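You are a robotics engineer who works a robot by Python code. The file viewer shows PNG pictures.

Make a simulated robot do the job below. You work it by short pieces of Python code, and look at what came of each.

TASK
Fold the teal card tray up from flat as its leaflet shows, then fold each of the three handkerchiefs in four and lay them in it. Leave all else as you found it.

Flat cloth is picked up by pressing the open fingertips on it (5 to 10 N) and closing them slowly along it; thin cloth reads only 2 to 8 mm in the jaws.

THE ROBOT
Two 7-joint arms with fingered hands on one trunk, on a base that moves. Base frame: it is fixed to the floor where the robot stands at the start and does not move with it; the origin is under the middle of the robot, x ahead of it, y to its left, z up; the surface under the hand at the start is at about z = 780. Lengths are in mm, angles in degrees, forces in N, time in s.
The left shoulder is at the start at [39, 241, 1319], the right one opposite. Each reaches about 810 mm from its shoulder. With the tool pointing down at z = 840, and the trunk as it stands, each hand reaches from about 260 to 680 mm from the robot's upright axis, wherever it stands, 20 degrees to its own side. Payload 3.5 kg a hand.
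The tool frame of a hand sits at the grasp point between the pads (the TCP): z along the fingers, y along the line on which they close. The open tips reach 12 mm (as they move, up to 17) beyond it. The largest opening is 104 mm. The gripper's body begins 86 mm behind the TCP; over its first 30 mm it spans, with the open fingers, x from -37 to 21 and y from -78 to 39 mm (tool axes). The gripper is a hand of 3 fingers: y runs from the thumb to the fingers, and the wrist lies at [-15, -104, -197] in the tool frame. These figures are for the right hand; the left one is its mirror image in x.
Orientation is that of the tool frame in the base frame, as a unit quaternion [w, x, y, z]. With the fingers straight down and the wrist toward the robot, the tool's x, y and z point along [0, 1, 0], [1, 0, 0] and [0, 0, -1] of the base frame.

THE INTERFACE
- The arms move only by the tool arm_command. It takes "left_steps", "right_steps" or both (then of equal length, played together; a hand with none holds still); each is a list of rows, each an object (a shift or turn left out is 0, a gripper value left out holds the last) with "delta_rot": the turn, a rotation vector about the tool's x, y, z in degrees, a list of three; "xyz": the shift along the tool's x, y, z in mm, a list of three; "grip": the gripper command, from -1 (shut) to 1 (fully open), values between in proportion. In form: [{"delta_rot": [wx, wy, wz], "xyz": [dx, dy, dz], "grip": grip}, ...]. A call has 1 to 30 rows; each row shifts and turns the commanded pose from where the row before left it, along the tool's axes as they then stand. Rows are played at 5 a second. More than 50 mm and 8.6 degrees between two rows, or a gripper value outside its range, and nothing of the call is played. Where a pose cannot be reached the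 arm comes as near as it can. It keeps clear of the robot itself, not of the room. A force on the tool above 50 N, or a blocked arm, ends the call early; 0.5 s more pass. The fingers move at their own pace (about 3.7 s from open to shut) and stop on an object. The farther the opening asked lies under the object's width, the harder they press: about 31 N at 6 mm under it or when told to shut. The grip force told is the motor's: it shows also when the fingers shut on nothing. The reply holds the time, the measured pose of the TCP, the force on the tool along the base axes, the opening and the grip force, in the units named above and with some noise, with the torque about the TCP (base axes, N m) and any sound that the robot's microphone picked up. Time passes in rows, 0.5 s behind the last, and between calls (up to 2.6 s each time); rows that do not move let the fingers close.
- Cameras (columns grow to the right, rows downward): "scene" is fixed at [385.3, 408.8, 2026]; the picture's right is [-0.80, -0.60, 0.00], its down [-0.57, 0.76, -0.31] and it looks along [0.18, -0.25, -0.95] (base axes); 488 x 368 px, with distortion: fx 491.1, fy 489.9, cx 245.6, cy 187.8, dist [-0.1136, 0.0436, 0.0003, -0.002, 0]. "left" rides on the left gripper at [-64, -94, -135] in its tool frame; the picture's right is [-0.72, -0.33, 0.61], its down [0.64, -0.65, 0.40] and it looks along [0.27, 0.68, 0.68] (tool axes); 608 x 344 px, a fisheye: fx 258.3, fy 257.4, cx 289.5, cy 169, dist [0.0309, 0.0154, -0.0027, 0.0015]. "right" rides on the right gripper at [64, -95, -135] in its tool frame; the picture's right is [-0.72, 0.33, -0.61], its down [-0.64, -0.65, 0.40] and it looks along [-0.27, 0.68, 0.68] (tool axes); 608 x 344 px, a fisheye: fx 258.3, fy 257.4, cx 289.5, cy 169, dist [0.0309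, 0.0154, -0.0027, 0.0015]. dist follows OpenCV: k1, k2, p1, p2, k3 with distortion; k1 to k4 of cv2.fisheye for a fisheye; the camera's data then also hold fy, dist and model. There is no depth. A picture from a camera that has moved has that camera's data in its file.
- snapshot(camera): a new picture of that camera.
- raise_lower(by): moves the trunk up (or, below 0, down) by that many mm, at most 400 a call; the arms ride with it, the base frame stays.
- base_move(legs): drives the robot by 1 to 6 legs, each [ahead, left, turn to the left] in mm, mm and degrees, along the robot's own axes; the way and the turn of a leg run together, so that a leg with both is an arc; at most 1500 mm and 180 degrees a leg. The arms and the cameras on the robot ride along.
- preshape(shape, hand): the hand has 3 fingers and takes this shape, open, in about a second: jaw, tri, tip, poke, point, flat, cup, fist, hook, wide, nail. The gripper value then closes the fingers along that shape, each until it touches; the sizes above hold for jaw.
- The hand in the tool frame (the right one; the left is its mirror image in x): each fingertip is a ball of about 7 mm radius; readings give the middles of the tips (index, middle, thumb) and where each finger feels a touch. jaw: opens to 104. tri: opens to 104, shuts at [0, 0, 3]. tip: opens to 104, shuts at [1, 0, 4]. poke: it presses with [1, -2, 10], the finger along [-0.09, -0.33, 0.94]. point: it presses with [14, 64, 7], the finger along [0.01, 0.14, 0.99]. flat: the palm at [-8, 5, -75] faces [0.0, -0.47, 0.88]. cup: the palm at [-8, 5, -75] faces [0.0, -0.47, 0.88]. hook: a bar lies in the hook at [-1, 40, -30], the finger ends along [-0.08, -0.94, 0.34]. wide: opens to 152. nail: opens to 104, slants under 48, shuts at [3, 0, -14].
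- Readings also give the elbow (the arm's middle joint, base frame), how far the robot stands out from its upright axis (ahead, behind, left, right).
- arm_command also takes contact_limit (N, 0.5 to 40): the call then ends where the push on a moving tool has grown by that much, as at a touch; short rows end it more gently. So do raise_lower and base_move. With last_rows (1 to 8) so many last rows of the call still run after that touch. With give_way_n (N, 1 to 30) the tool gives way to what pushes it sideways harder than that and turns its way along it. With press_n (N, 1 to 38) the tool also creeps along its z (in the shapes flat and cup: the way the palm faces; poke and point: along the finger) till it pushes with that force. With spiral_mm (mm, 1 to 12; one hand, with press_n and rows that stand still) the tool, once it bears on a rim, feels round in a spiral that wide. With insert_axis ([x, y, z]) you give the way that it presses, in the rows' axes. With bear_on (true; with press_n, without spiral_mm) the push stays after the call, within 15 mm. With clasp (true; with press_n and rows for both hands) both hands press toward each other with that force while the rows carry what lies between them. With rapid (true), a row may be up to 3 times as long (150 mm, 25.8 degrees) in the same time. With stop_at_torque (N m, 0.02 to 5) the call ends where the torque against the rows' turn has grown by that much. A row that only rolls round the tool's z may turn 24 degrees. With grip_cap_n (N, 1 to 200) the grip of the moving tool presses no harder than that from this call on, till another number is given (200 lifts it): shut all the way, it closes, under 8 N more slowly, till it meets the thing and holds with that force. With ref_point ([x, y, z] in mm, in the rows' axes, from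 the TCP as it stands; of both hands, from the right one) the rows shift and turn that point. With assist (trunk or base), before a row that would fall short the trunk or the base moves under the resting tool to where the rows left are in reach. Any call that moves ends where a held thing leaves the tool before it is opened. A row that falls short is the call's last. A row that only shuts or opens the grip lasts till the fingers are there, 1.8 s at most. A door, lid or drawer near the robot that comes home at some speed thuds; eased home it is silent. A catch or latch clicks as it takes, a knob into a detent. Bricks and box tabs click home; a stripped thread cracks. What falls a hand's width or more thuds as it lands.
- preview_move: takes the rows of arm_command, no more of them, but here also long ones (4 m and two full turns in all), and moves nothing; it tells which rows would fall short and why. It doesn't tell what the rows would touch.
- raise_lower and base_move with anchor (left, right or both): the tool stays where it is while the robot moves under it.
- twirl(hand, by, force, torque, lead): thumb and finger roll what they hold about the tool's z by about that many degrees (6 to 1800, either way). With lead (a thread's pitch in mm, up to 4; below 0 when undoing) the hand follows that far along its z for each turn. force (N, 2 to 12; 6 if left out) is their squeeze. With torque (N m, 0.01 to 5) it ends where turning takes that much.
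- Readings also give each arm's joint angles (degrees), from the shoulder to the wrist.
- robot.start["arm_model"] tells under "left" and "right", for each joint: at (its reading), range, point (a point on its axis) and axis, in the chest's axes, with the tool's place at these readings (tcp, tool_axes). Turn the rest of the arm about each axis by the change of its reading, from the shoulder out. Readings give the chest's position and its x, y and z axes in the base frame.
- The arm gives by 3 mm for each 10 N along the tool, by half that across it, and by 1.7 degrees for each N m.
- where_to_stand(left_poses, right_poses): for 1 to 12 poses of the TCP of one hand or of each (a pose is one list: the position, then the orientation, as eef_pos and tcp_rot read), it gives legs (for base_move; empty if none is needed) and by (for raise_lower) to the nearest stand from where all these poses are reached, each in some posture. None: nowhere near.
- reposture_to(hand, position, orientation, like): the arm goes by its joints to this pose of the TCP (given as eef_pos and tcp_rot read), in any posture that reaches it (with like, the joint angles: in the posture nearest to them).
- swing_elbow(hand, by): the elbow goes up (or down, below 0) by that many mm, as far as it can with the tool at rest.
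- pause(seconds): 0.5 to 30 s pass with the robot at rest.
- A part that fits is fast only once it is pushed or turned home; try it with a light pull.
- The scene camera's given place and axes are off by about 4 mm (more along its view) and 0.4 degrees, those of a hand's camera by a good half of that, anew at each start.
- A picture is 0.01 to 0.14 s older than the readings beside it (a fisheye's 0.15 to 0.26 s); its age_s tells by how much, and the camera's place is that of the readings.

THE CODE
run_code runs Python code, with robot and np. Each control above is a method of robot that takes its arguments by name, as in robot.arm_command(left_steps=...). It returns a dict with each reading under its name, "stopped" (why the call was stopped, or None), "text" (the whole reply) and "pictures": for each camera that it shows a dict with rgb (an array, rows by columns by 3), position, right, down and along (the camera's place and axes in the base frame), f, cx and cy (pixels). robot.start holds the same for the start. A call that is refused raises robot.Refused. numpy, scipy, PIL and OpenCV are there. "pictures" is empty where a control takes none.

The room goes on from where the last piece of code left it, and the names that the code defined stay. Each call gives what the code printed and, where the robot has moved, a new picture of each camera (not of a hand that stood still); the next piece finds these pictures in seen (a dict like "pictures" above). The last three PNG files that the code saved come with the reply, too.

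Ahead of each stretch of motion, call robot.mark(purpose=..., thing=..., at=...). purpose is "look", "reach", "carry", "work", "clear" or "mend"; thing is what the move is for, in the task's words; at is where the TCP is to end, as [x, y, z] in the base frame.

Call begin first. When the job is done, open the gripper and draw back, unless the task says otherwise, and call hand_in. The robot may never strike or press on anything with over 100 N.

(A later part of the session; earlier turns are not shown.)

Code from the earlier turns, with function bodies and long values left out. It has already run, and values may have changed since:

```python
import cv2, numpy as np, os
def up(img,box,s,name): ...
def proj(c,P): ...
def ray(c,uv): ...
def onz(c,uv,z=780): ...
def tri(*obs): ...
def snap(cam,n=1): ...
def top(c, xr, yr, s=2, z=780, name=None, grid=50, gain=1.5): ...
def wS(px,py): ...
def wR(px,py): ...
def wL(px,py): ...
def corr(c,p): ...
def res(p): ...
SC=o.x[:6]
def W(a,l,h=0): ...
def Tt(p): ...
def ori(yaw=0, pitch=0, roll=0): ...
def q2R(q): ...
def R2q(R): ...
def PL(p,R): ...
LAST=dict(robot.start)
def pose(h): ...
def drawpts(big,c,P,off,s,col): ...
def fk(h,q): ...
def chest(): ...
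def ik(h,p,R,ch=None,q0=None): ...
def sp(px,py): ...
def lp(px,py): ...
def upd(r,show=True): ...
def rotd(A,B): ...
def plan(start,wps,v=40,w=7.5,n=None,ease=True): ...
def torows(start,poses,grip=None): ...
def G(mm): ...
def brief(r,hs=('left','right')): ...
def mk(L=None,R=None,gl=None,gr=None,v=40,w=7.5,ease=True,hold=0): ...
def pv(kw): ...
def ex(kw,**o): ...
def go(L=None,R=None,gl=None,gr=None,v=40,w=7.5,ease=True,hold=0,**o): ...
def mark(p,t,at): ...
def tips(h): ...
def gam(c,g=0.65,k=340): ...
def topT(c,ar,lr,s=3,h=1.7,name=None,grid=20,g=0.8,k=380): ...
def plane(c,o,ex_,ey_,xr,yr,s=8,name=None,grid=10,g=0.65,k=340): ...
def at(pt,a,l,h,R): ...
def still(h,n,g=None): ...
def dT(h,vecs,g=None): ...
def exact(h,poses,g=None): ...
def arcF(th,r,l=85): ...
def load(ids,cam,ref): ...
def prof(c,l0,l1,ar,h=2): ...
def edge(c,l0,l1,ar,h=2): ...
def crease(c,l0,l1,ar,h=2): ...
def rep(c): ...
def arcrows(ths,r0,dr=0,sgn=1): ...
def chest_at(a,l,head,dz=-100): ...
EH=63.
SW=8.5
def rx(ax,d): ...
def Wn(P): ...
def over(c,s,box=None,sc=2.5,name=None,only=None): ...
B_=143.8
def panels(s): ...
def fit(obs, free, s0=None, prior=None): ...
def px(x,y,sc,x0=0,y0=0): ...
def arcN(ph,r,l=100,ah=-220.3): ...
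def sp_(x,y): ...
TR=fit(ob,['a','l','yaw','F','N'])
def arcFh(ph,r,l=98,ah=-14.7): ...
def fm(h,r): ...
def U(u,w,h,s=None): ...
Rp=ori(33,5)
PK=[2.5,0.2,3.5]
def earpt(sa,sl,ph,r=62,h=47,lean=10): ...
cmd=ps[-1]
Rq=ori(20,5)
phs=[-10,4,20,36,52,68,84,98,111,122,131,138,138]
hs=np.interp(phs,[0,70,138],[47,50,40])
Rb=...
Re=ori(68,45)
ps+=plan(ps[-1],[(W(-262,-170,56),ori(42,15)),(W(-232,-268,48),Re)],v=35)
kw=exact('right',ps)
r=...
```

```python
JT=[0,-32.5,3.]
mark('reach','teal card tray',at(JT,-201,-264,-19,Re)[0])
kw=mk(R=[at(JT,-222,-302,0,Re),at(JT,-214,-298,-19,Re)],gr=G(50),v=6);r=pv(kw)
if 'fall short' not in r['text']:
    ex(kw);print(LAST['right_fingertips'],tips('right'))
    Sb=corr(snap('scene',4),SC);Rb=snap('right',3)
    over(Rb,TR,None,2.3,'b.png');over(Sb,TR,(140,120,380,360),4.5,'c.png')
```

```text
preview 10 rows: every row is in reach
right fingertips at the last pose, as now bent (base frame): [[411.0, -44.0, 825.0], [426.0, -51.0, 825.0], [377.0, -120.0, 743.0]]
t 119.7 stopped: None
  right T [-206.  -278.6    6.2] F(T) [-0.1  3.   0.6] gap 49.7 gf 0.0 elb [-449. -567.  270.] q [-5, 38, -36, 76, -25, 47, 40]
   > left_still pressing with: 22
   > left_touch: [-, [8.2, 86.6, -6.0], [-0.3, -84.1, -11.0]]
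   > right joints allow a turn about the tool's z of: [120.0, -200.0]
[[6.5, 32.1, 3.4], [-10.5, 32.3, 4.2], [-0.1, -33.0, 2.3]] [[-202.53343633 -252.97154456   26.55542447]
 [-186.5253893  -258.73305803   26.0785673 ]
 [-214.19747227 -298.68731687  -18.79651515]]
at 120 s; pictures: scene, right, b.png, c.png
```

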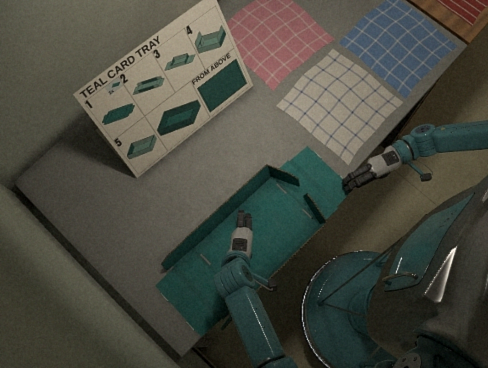

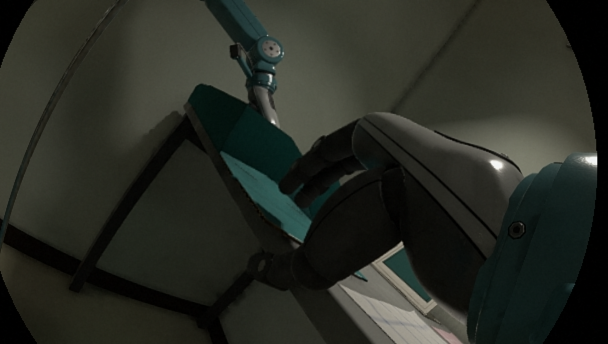

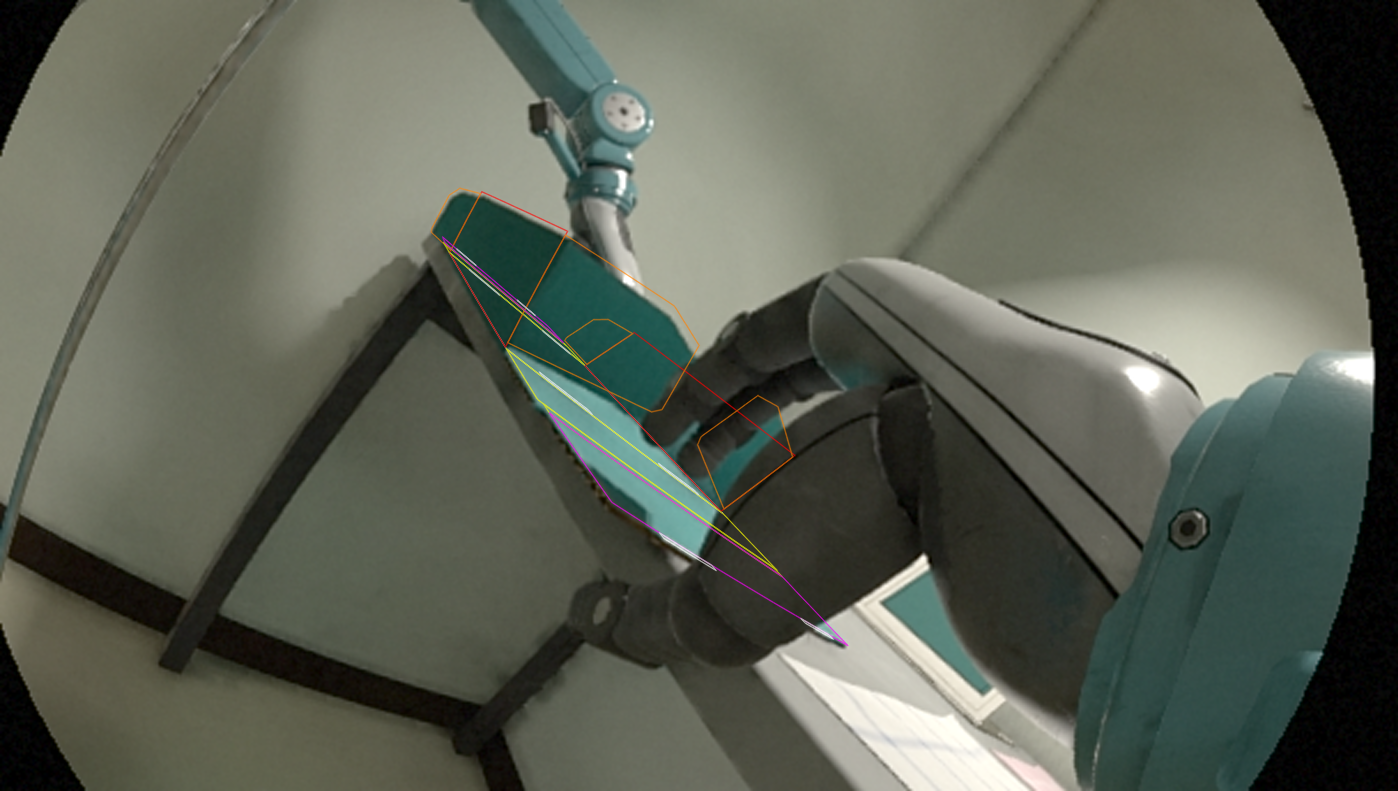

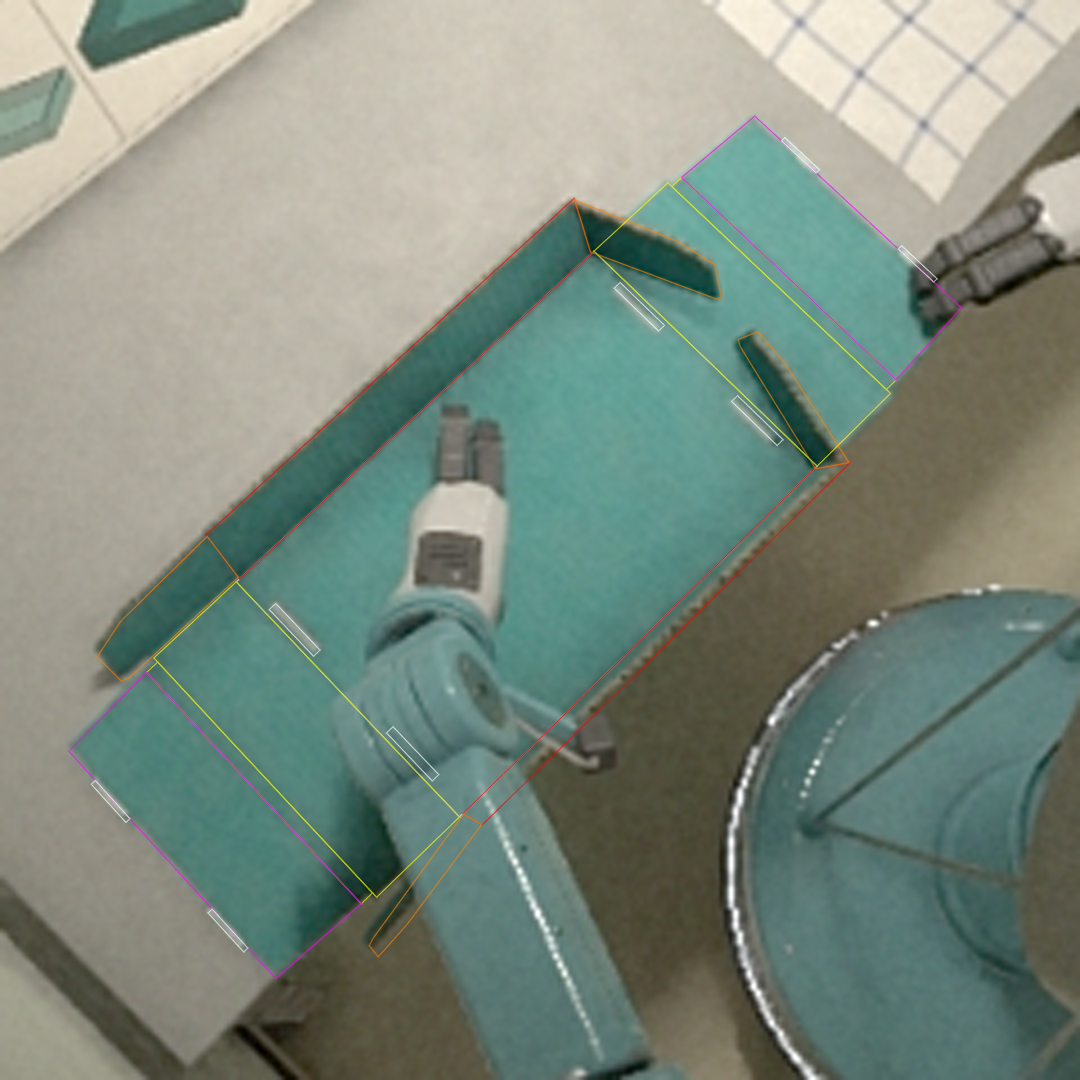

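```python
TR.update(N=77.5);JT=[-0.1,-33,2.3]
def arcE(ph,r,u=-73,sl=-1,yaw=68):
    pit=np.interp(ph,[15,85],[45,25]);return at(JT,*U(u,sl*(B_+r*np.cos(np.radians(ph))),1.5+r*np.sin(np.radians(ph))),ori(yaw,pit))
ps=[at(JT,*U(-79,-284,-18),Re),at(JT,*U(-74,-268,-16),Re),at(JT,*U(-73,-264.5,-11),Re)]+[arcE(p,r) for p,r in zip([0,6,14,23,32,42,52,60,64,64,64],[120.5,120,119.5,119,118.5,118,118,118,118,118,118])]
kw=exact('right',ps);r=pv(kw)
if 'fall short' not in r['text']:
    mark('work','teal card tray',ps[-1][0])
    r=ex(kw);print(tips('right'))
    Sb=corr(snap('scene',4),SC);Rb=snap('right',3);Lb=snap('left',2)
    TR.update(ER=58,SR=8,IR=7)
    over(Lb,TR,None,2.3,'a.png');over(Rb,TR,None,2.3,'b.png');over(Sb,TR,(240,120,380,260),7,'c.png')
```

```text
preview 14 rows: every row is in reach
right fingertips at the last pose, as now bent (base frame): [[435.0, 50.0, 920.0], [450.0, 42.0, 920.0], [413.0, -2.0, 887.0]]
t 122.6 stopped: None
  right T [-188.  -171.   126.3] F(T) [-0.   1.1 -0.6] gap 49.5 gf 0.1 elb [-316. -602.  348.] q [37, 52, -85, 117, -26, -10, 69]
   > left_mean force: [-2.02, 0.78, 20.9]
   > left_still pressing with: 22
   > left_touch: [-, [8.1, 86.3, -5.5], [0.9, -84.1, -11.1]]
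   > right_mean force: [0.25, 1.06, -0.82]
   > right_touch: [-, -, [2.1, -25.2, 4.1]]
   > right joints allow a turn about the tool's z of: [140.0, -270.0]
[[-183.06403797 -141.45216524  140.03342602]
 [-167.08573837 -147.28645639  139.45464419]
 [-197.57966049 -194.65653156  107.30053572]]
at 123 s; pictures: scene, right, a.png, b.png, c.png
```

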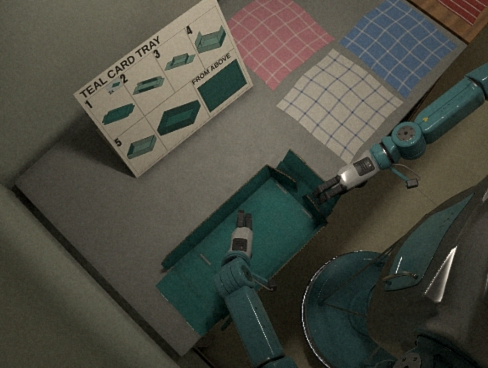

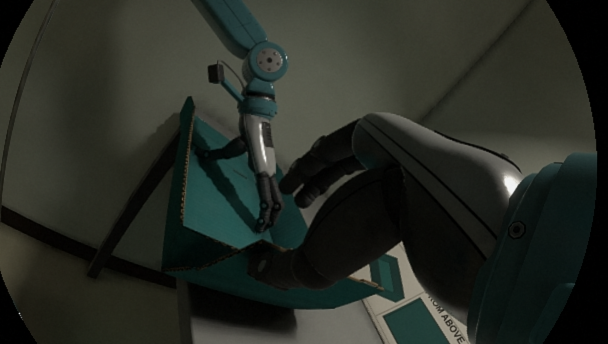

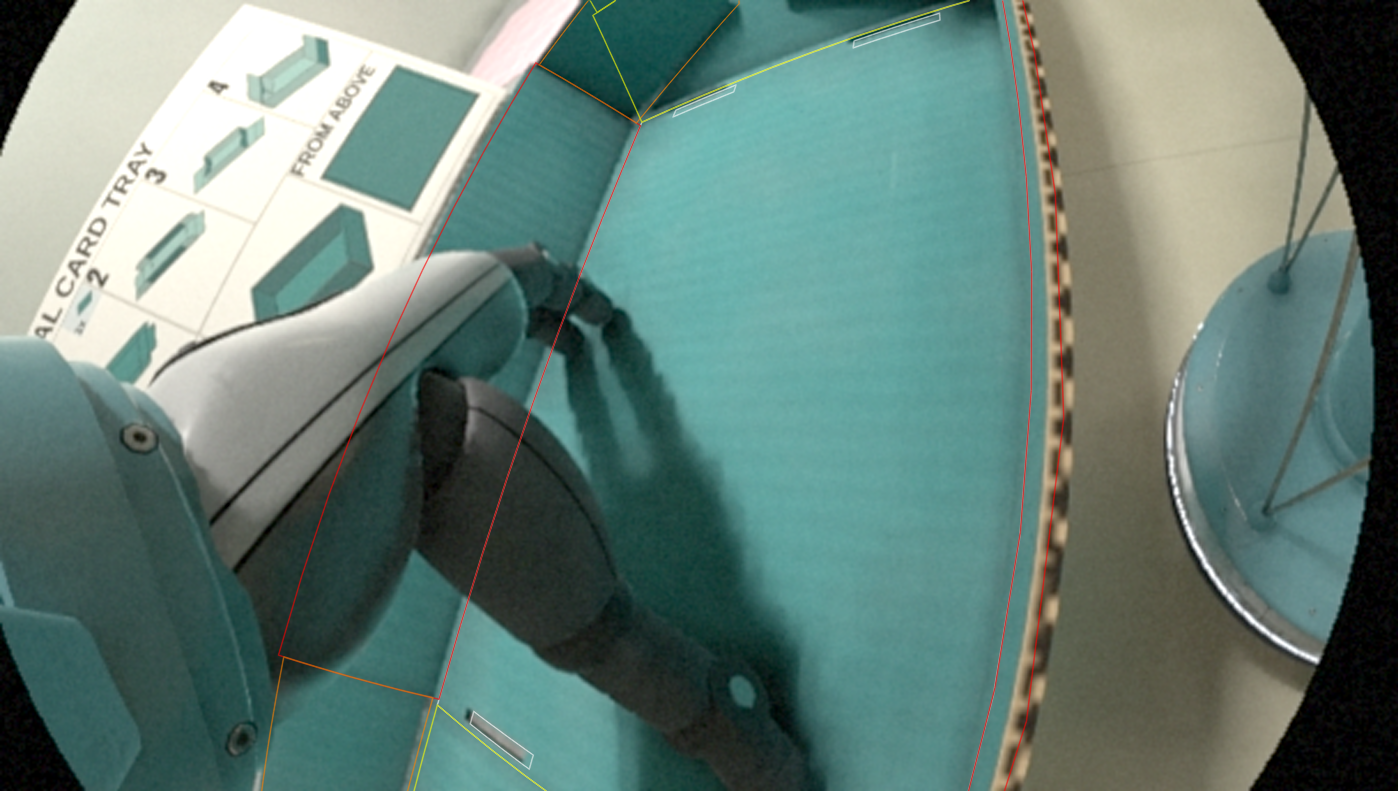

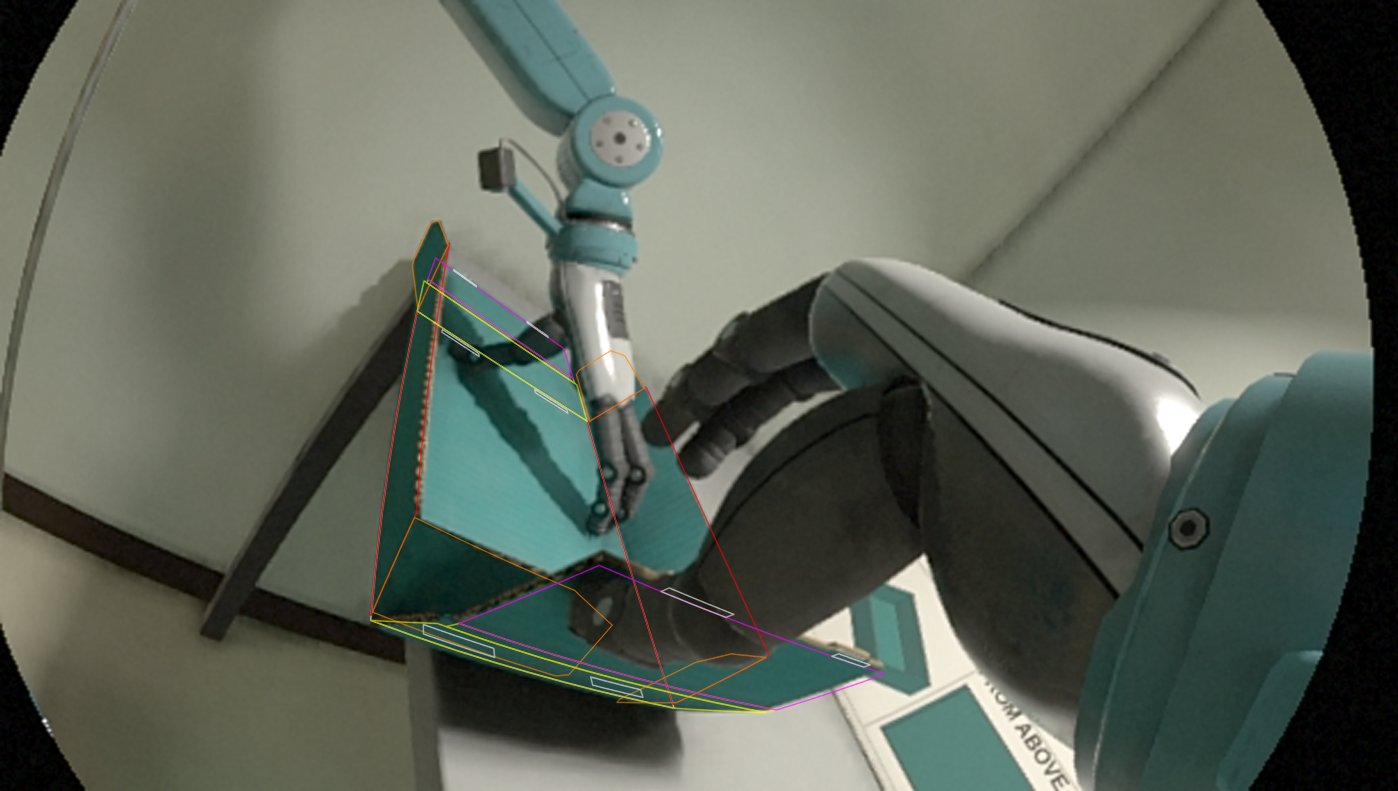

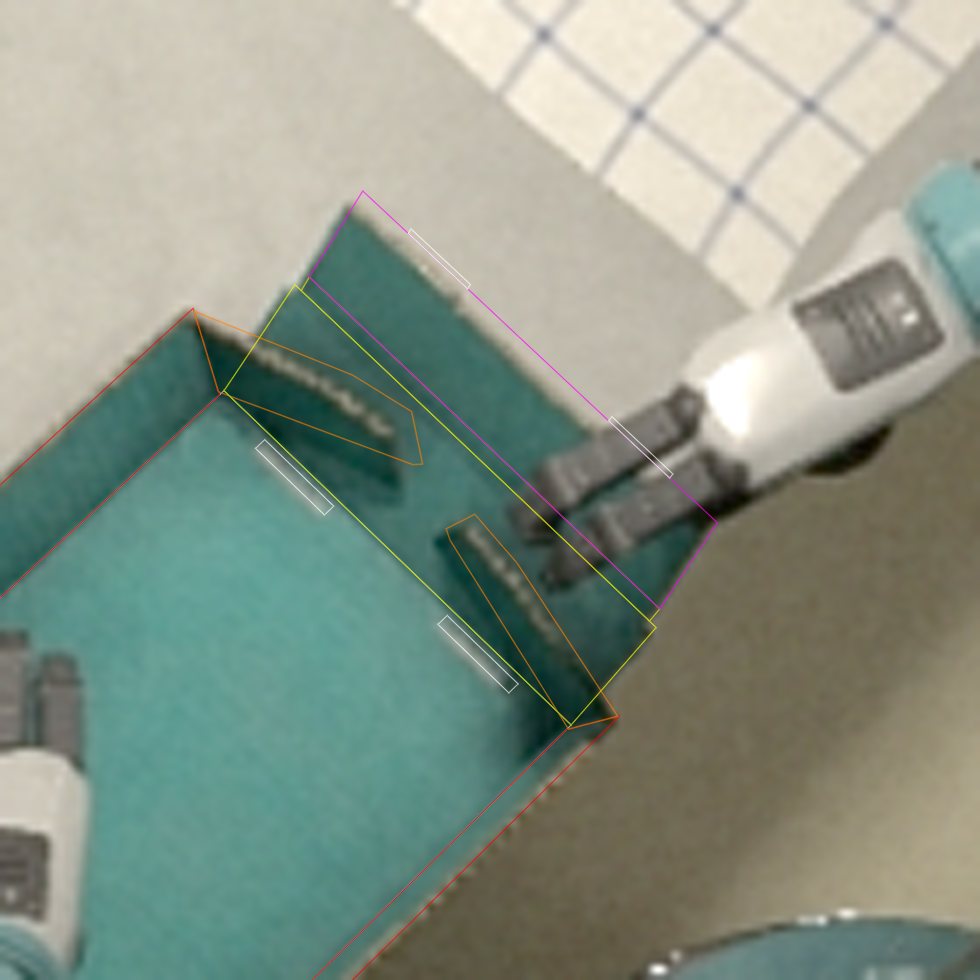

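```python
def roll_pt(th,gm,r=48,off=9.5,f=0.5):
    # (d inward, h) of a ball centre on the inner wall's outer face
    t=np.radians([th,th+f*gm,th+gm]);d=-(EH*np.cos(t[0])+SW*np.cos(t[1])+r*np.cos(t[2]))-off*np.sin(t[2]);h=1.5+EH*np.sin(t[0])+SW*np.sin(t[1])+r*np.sin(t[2])-off*np.cos(t[2]);return d,h
def Uend(u,d,h,sl=-1): return U(u,sl*(B_-d),h)
cmd=ps[-1]
seq=[(68,16,29),(77,18,26),(86,20,23),(90,27,20),(91,36,17),(92,45,15),(92,45,15),(92,45,15)]
ps=[at(JT,*Uend(-72,*roll_pt(t,g,47)),ori(68,p)) for t,g,p in seq]
kw={'right_steps':torows(cmd,ps)};r=pv(kw)
if 'fall short' not in r['text']:
    mark('work','teal card tray',ps[-1][0])
    r=ex(kw);print(tips('right'))
    Sb=corr(snap('scene',4),SC);Rb=snap('right',3);Lb=snap('left',2)
    TR.update(ER=92,SR=22,IR=22,FR=92,NR=92,N=76.5)
    over(Lb,TR,None,2.3,'a.png');over(Rb,TR,None,2.3,'b.png');over(Sb,TR,(240,120,380,260),7,'c.png')
```

```text
preview 8 rows: every row is in reach
right fingertips at the last pose, as now bent (base frame): [[453.0, 140.0, 907.0], [468.0, 132.0, 907.0], [429.0, 83.0, 891.0]]
t 124.6 stopped: None
  right T [-181.4  -82.2  122.3] F(T) [-1.1 -1.8  2. ] gap 49.8 gf 0.0 elb [-195. -485.  391.] q [68, 28, -111, 113, 6, -34, 65]
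   > left_mean force: [-1.68, 1.35, 22.69]
   > left_still pressing with: 22
   > left_touch: [-, [7.2, 87.1, -5.4], [0.9, -83.7, -11.8]]
   > right_mean force: [-0.49, -1.98, 1.89]
   > right_touch: [-, -, [0.6, -29.7, 7.5]]
   > right joints allow a turn about the tool's z of: [110.0, -310.0]
[[-175.83921729  -50.13345731  127.21619314]
 [-159.87012255  -55.98865942  126.59601476]
 [-192.80990076 -111.26895104  111.63070922]]
at 125 s; pictures: scene, right, a.png, b.png, c.png
```

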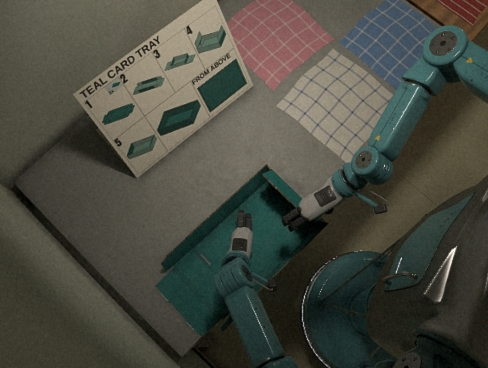

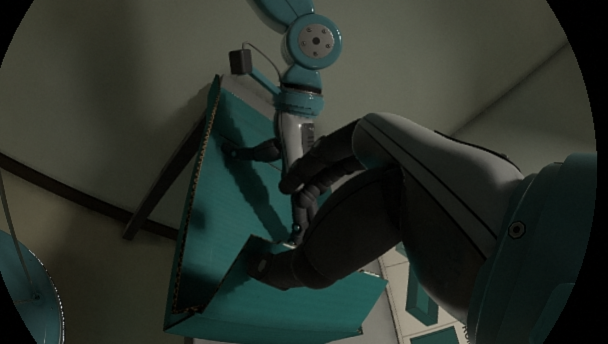

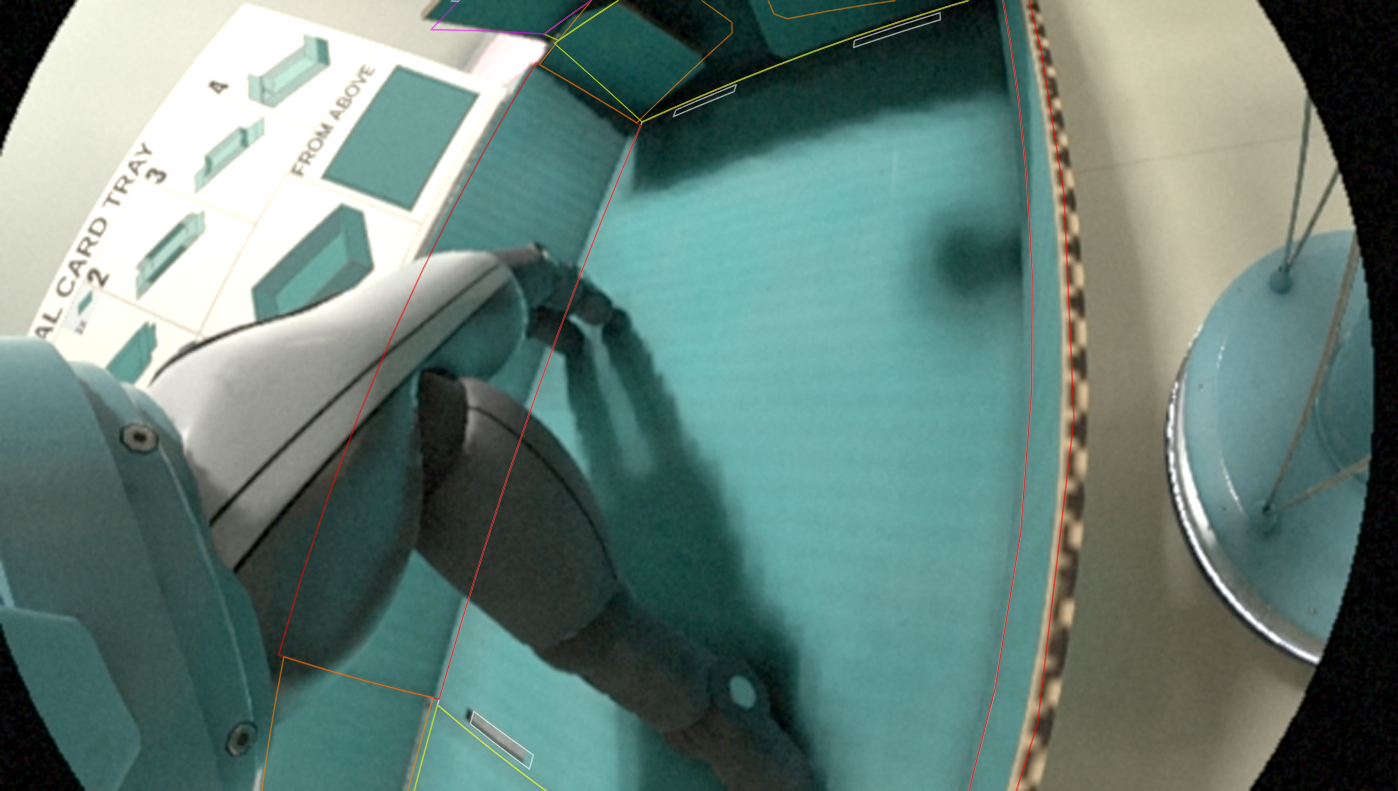

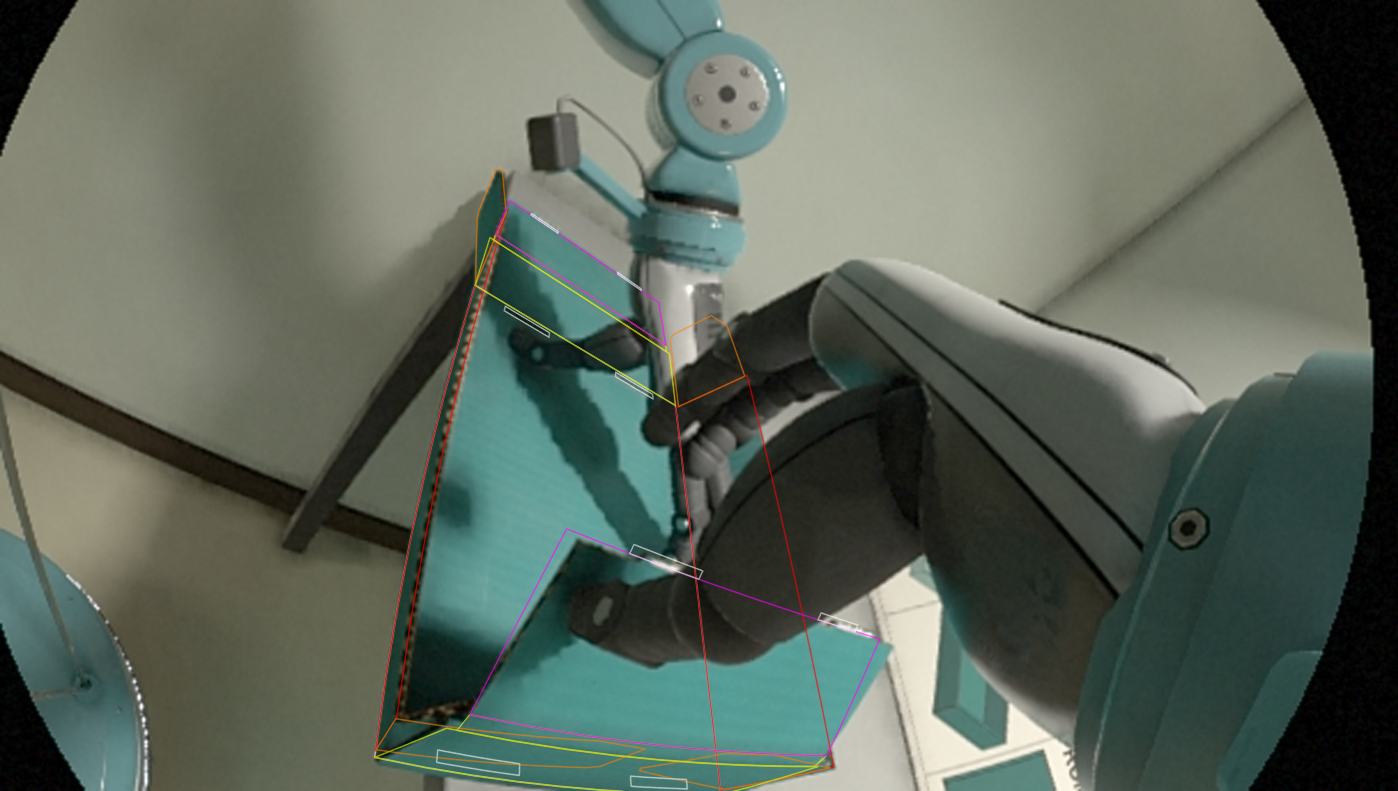

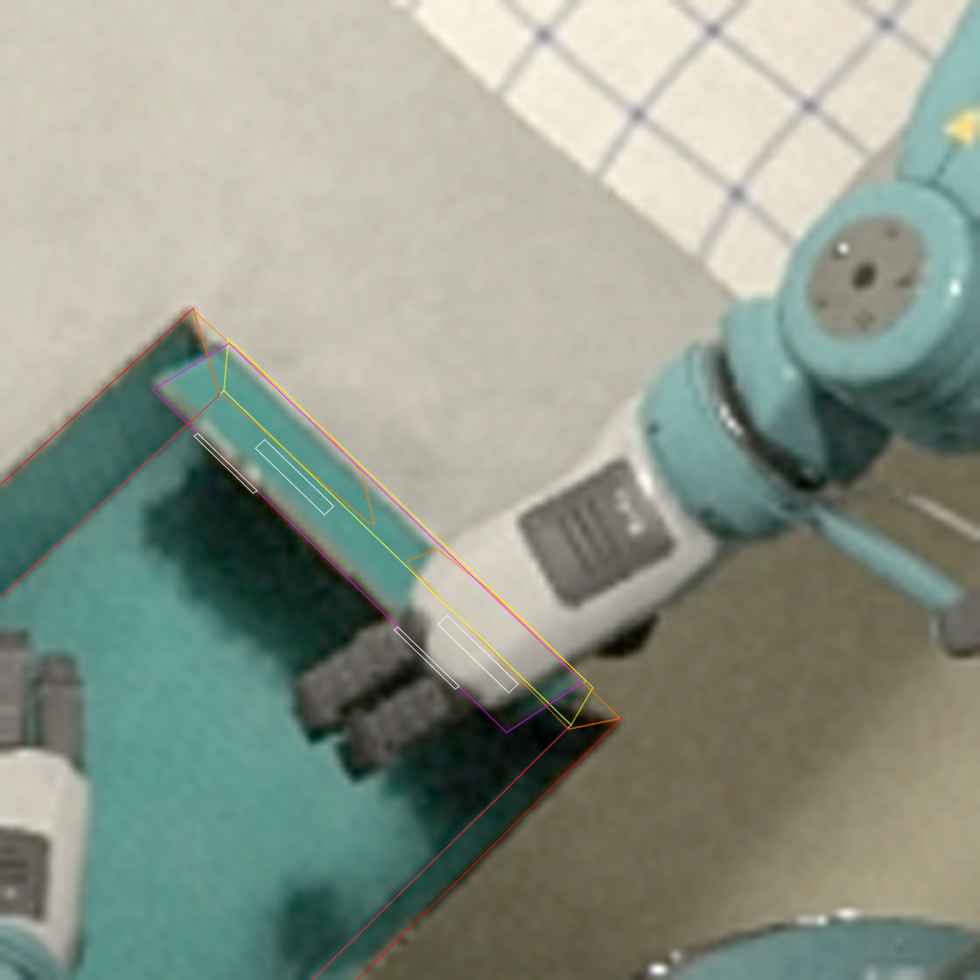

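```python
Rb=snap('right',8);Lb=snap('left',8)
up(gam(Rb,0.5,380),(150,215,290,344),8,'a.png')
up(gam(Lb,0.5,380),(170,0,470,100),5,'b.png')
```

```text
at 125 s; pictures: a.png, b.png
```

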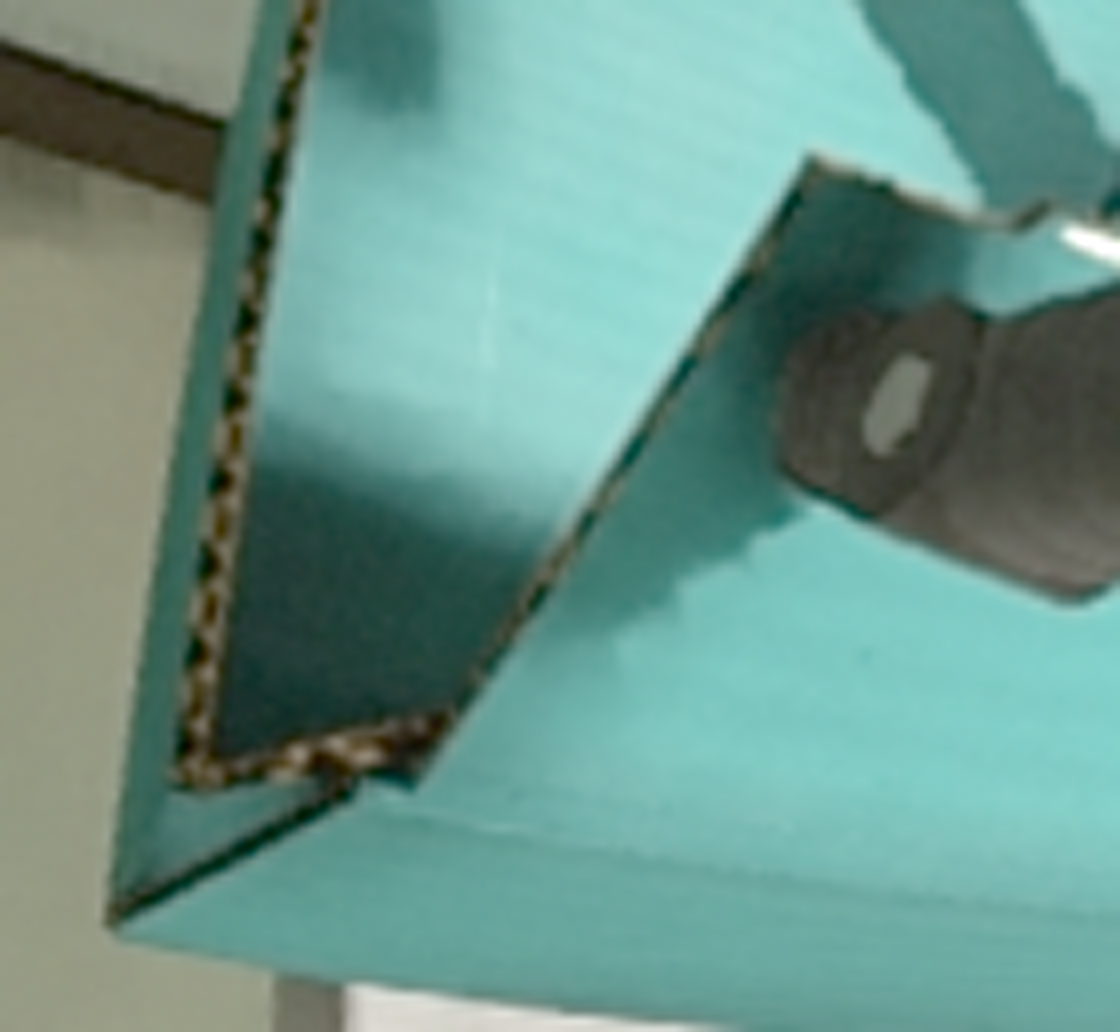

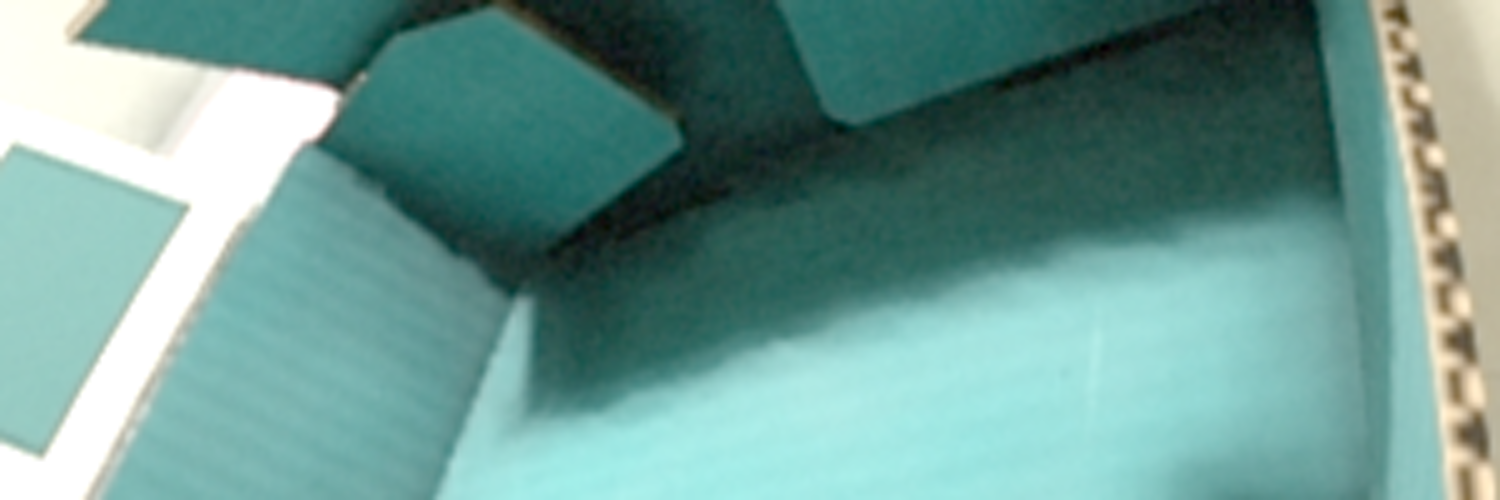

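```python
r8=lambda x,y:px(x,y,8,150,215);l5=lambda x,y:px(x,y,5,170,0)
ob=[(Rb,r8(808,162),'IR',2),(Rb,r8(360,775),'ER',2),(Rb,r8(560,560),'IR',2,3),(Lb,l5(72,36),'IR',1),(Lb,l5(250,68),'IR',0,1),
(Lb,l5(678,135),'FR',4),(Lb,l5(495,5),'FR',3),(Lb,l5(828,115),'NR',4),(Lb,l5(1050,58),'NR',0,5),(Lb,l5(1425,200),'N',1,2),(Rb,r8(235,400),'N',1,2),(Lb,l5(200,290),'F',1,2),(Rb,r8(112,922),'floor',2)]
TR=fit(ob,['ER','SR','IR','FR','NR','F','N','l','a'])
over(Lb,TR,(170,0,470,100),5,'b.png');over(Rb,TR,(150,215,400,344),6,'a.png')
```

```text
{'ER': np.float64(95.7), 'SR': np.float64(-3.0), 'IR': np.float64(37.1), 'FR': np.float64(108.3), 'NR': np.float64(112.6), 'F': np.float64(71.6), 'N': np.float64(75.5), 'l': np.float64(-4.8), 'a': np.float64(-112.1)} rms 0.83
at 125 s; pictures: b.png, a.png
```

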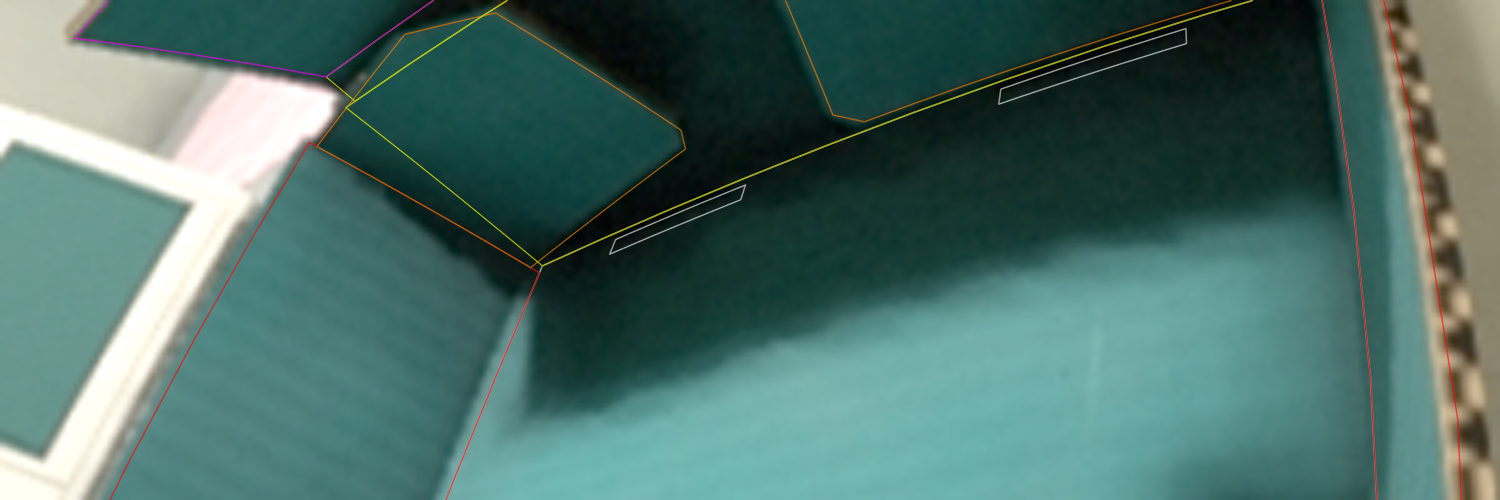

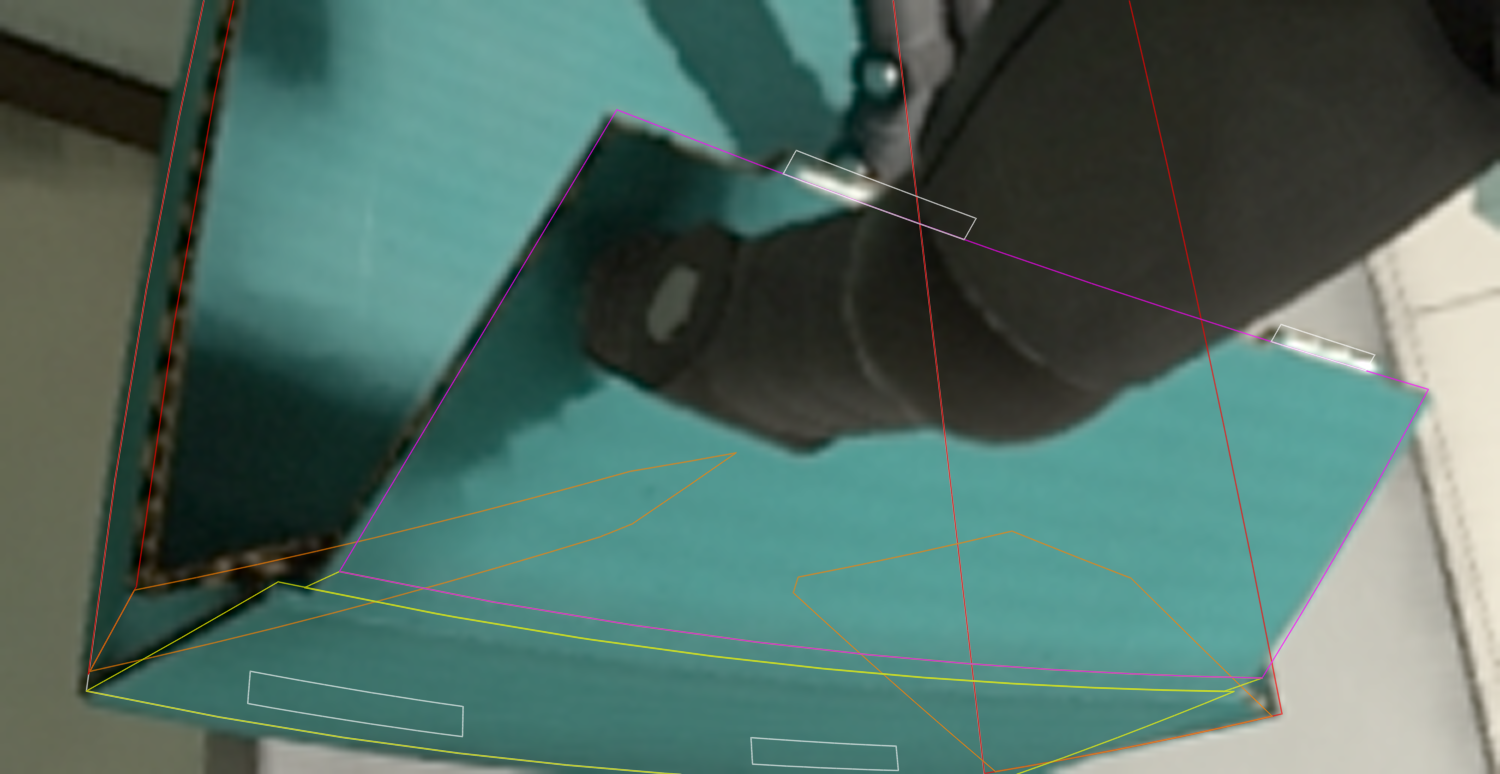

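```python
cmd=ps[-1]
seq=[(92,52,14),(91,61,12),(90,70,10),(90,78,8),(90,78,8),(90,78,8)]
ps=[at(JT,*Uend(-72,*roll_pt(t,g,48,7.5)),ori(68,p)) for t,g,p in seq]
kw={'right_steps':torows(cmd,ps)};r=pv(kw)
if 'fall short' not in r['text']:
    mark('work','teal card tray',ps[-1][0])
    r=ex(kw);print(tips('right'))
    Sb=corr(snap('scene',4),SC);Rb=snap('right',4);Lb=snap('left',4)
    TR.update(ER=90,SR=38,IR=38)
    over(Lb,TR,(170,0,470,100),5,'b.png');over(Rb,TR,(120,185,400,344),5,'a.png');over(Sb,TR,(240,120,380,260),7,'c.png')
```

```text
preview 6 rows: every row is in reach
right fingertips at the last pose, as now bent (base frame): [[457.0, 158.0, 876.0], [472.0, 150.0, 876.0], [432.0, 98.0, 868.0]]
t 126.3 stopped: None
  right T [-178.7  -63.4   97.4] F(T) [-1.3 -1.3  6.8] gap 49.8 gf 0.0 elb [-180. -439.  399.] q [72, 19, -114, 105, 17, -36, 62]
   > left_mean force: [-1.84, 1.08, 22.38]
   > left_still pressing with: 22
   > left_touch: [-, [8.2, 87.4, -6.2], [-0.1, -83.9, -10.5]]
   > right_mean force: [-1.29, -0.77, 6.52]
   > right_touch: [-, -, [3.7, -35.6, 10.6]]
   > right joints allow a turn about the tool's z of: [110.0, -130.0]
[[-172.77895228  -31.01174609   98.3304809 ]
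 [-156.87355409  -37.0319168    97.65531198]
 [-190.63883925  -93.38916218   90.67918042]]
at 126 s; pictures: scene, right, b.png, a.png, c.png
```

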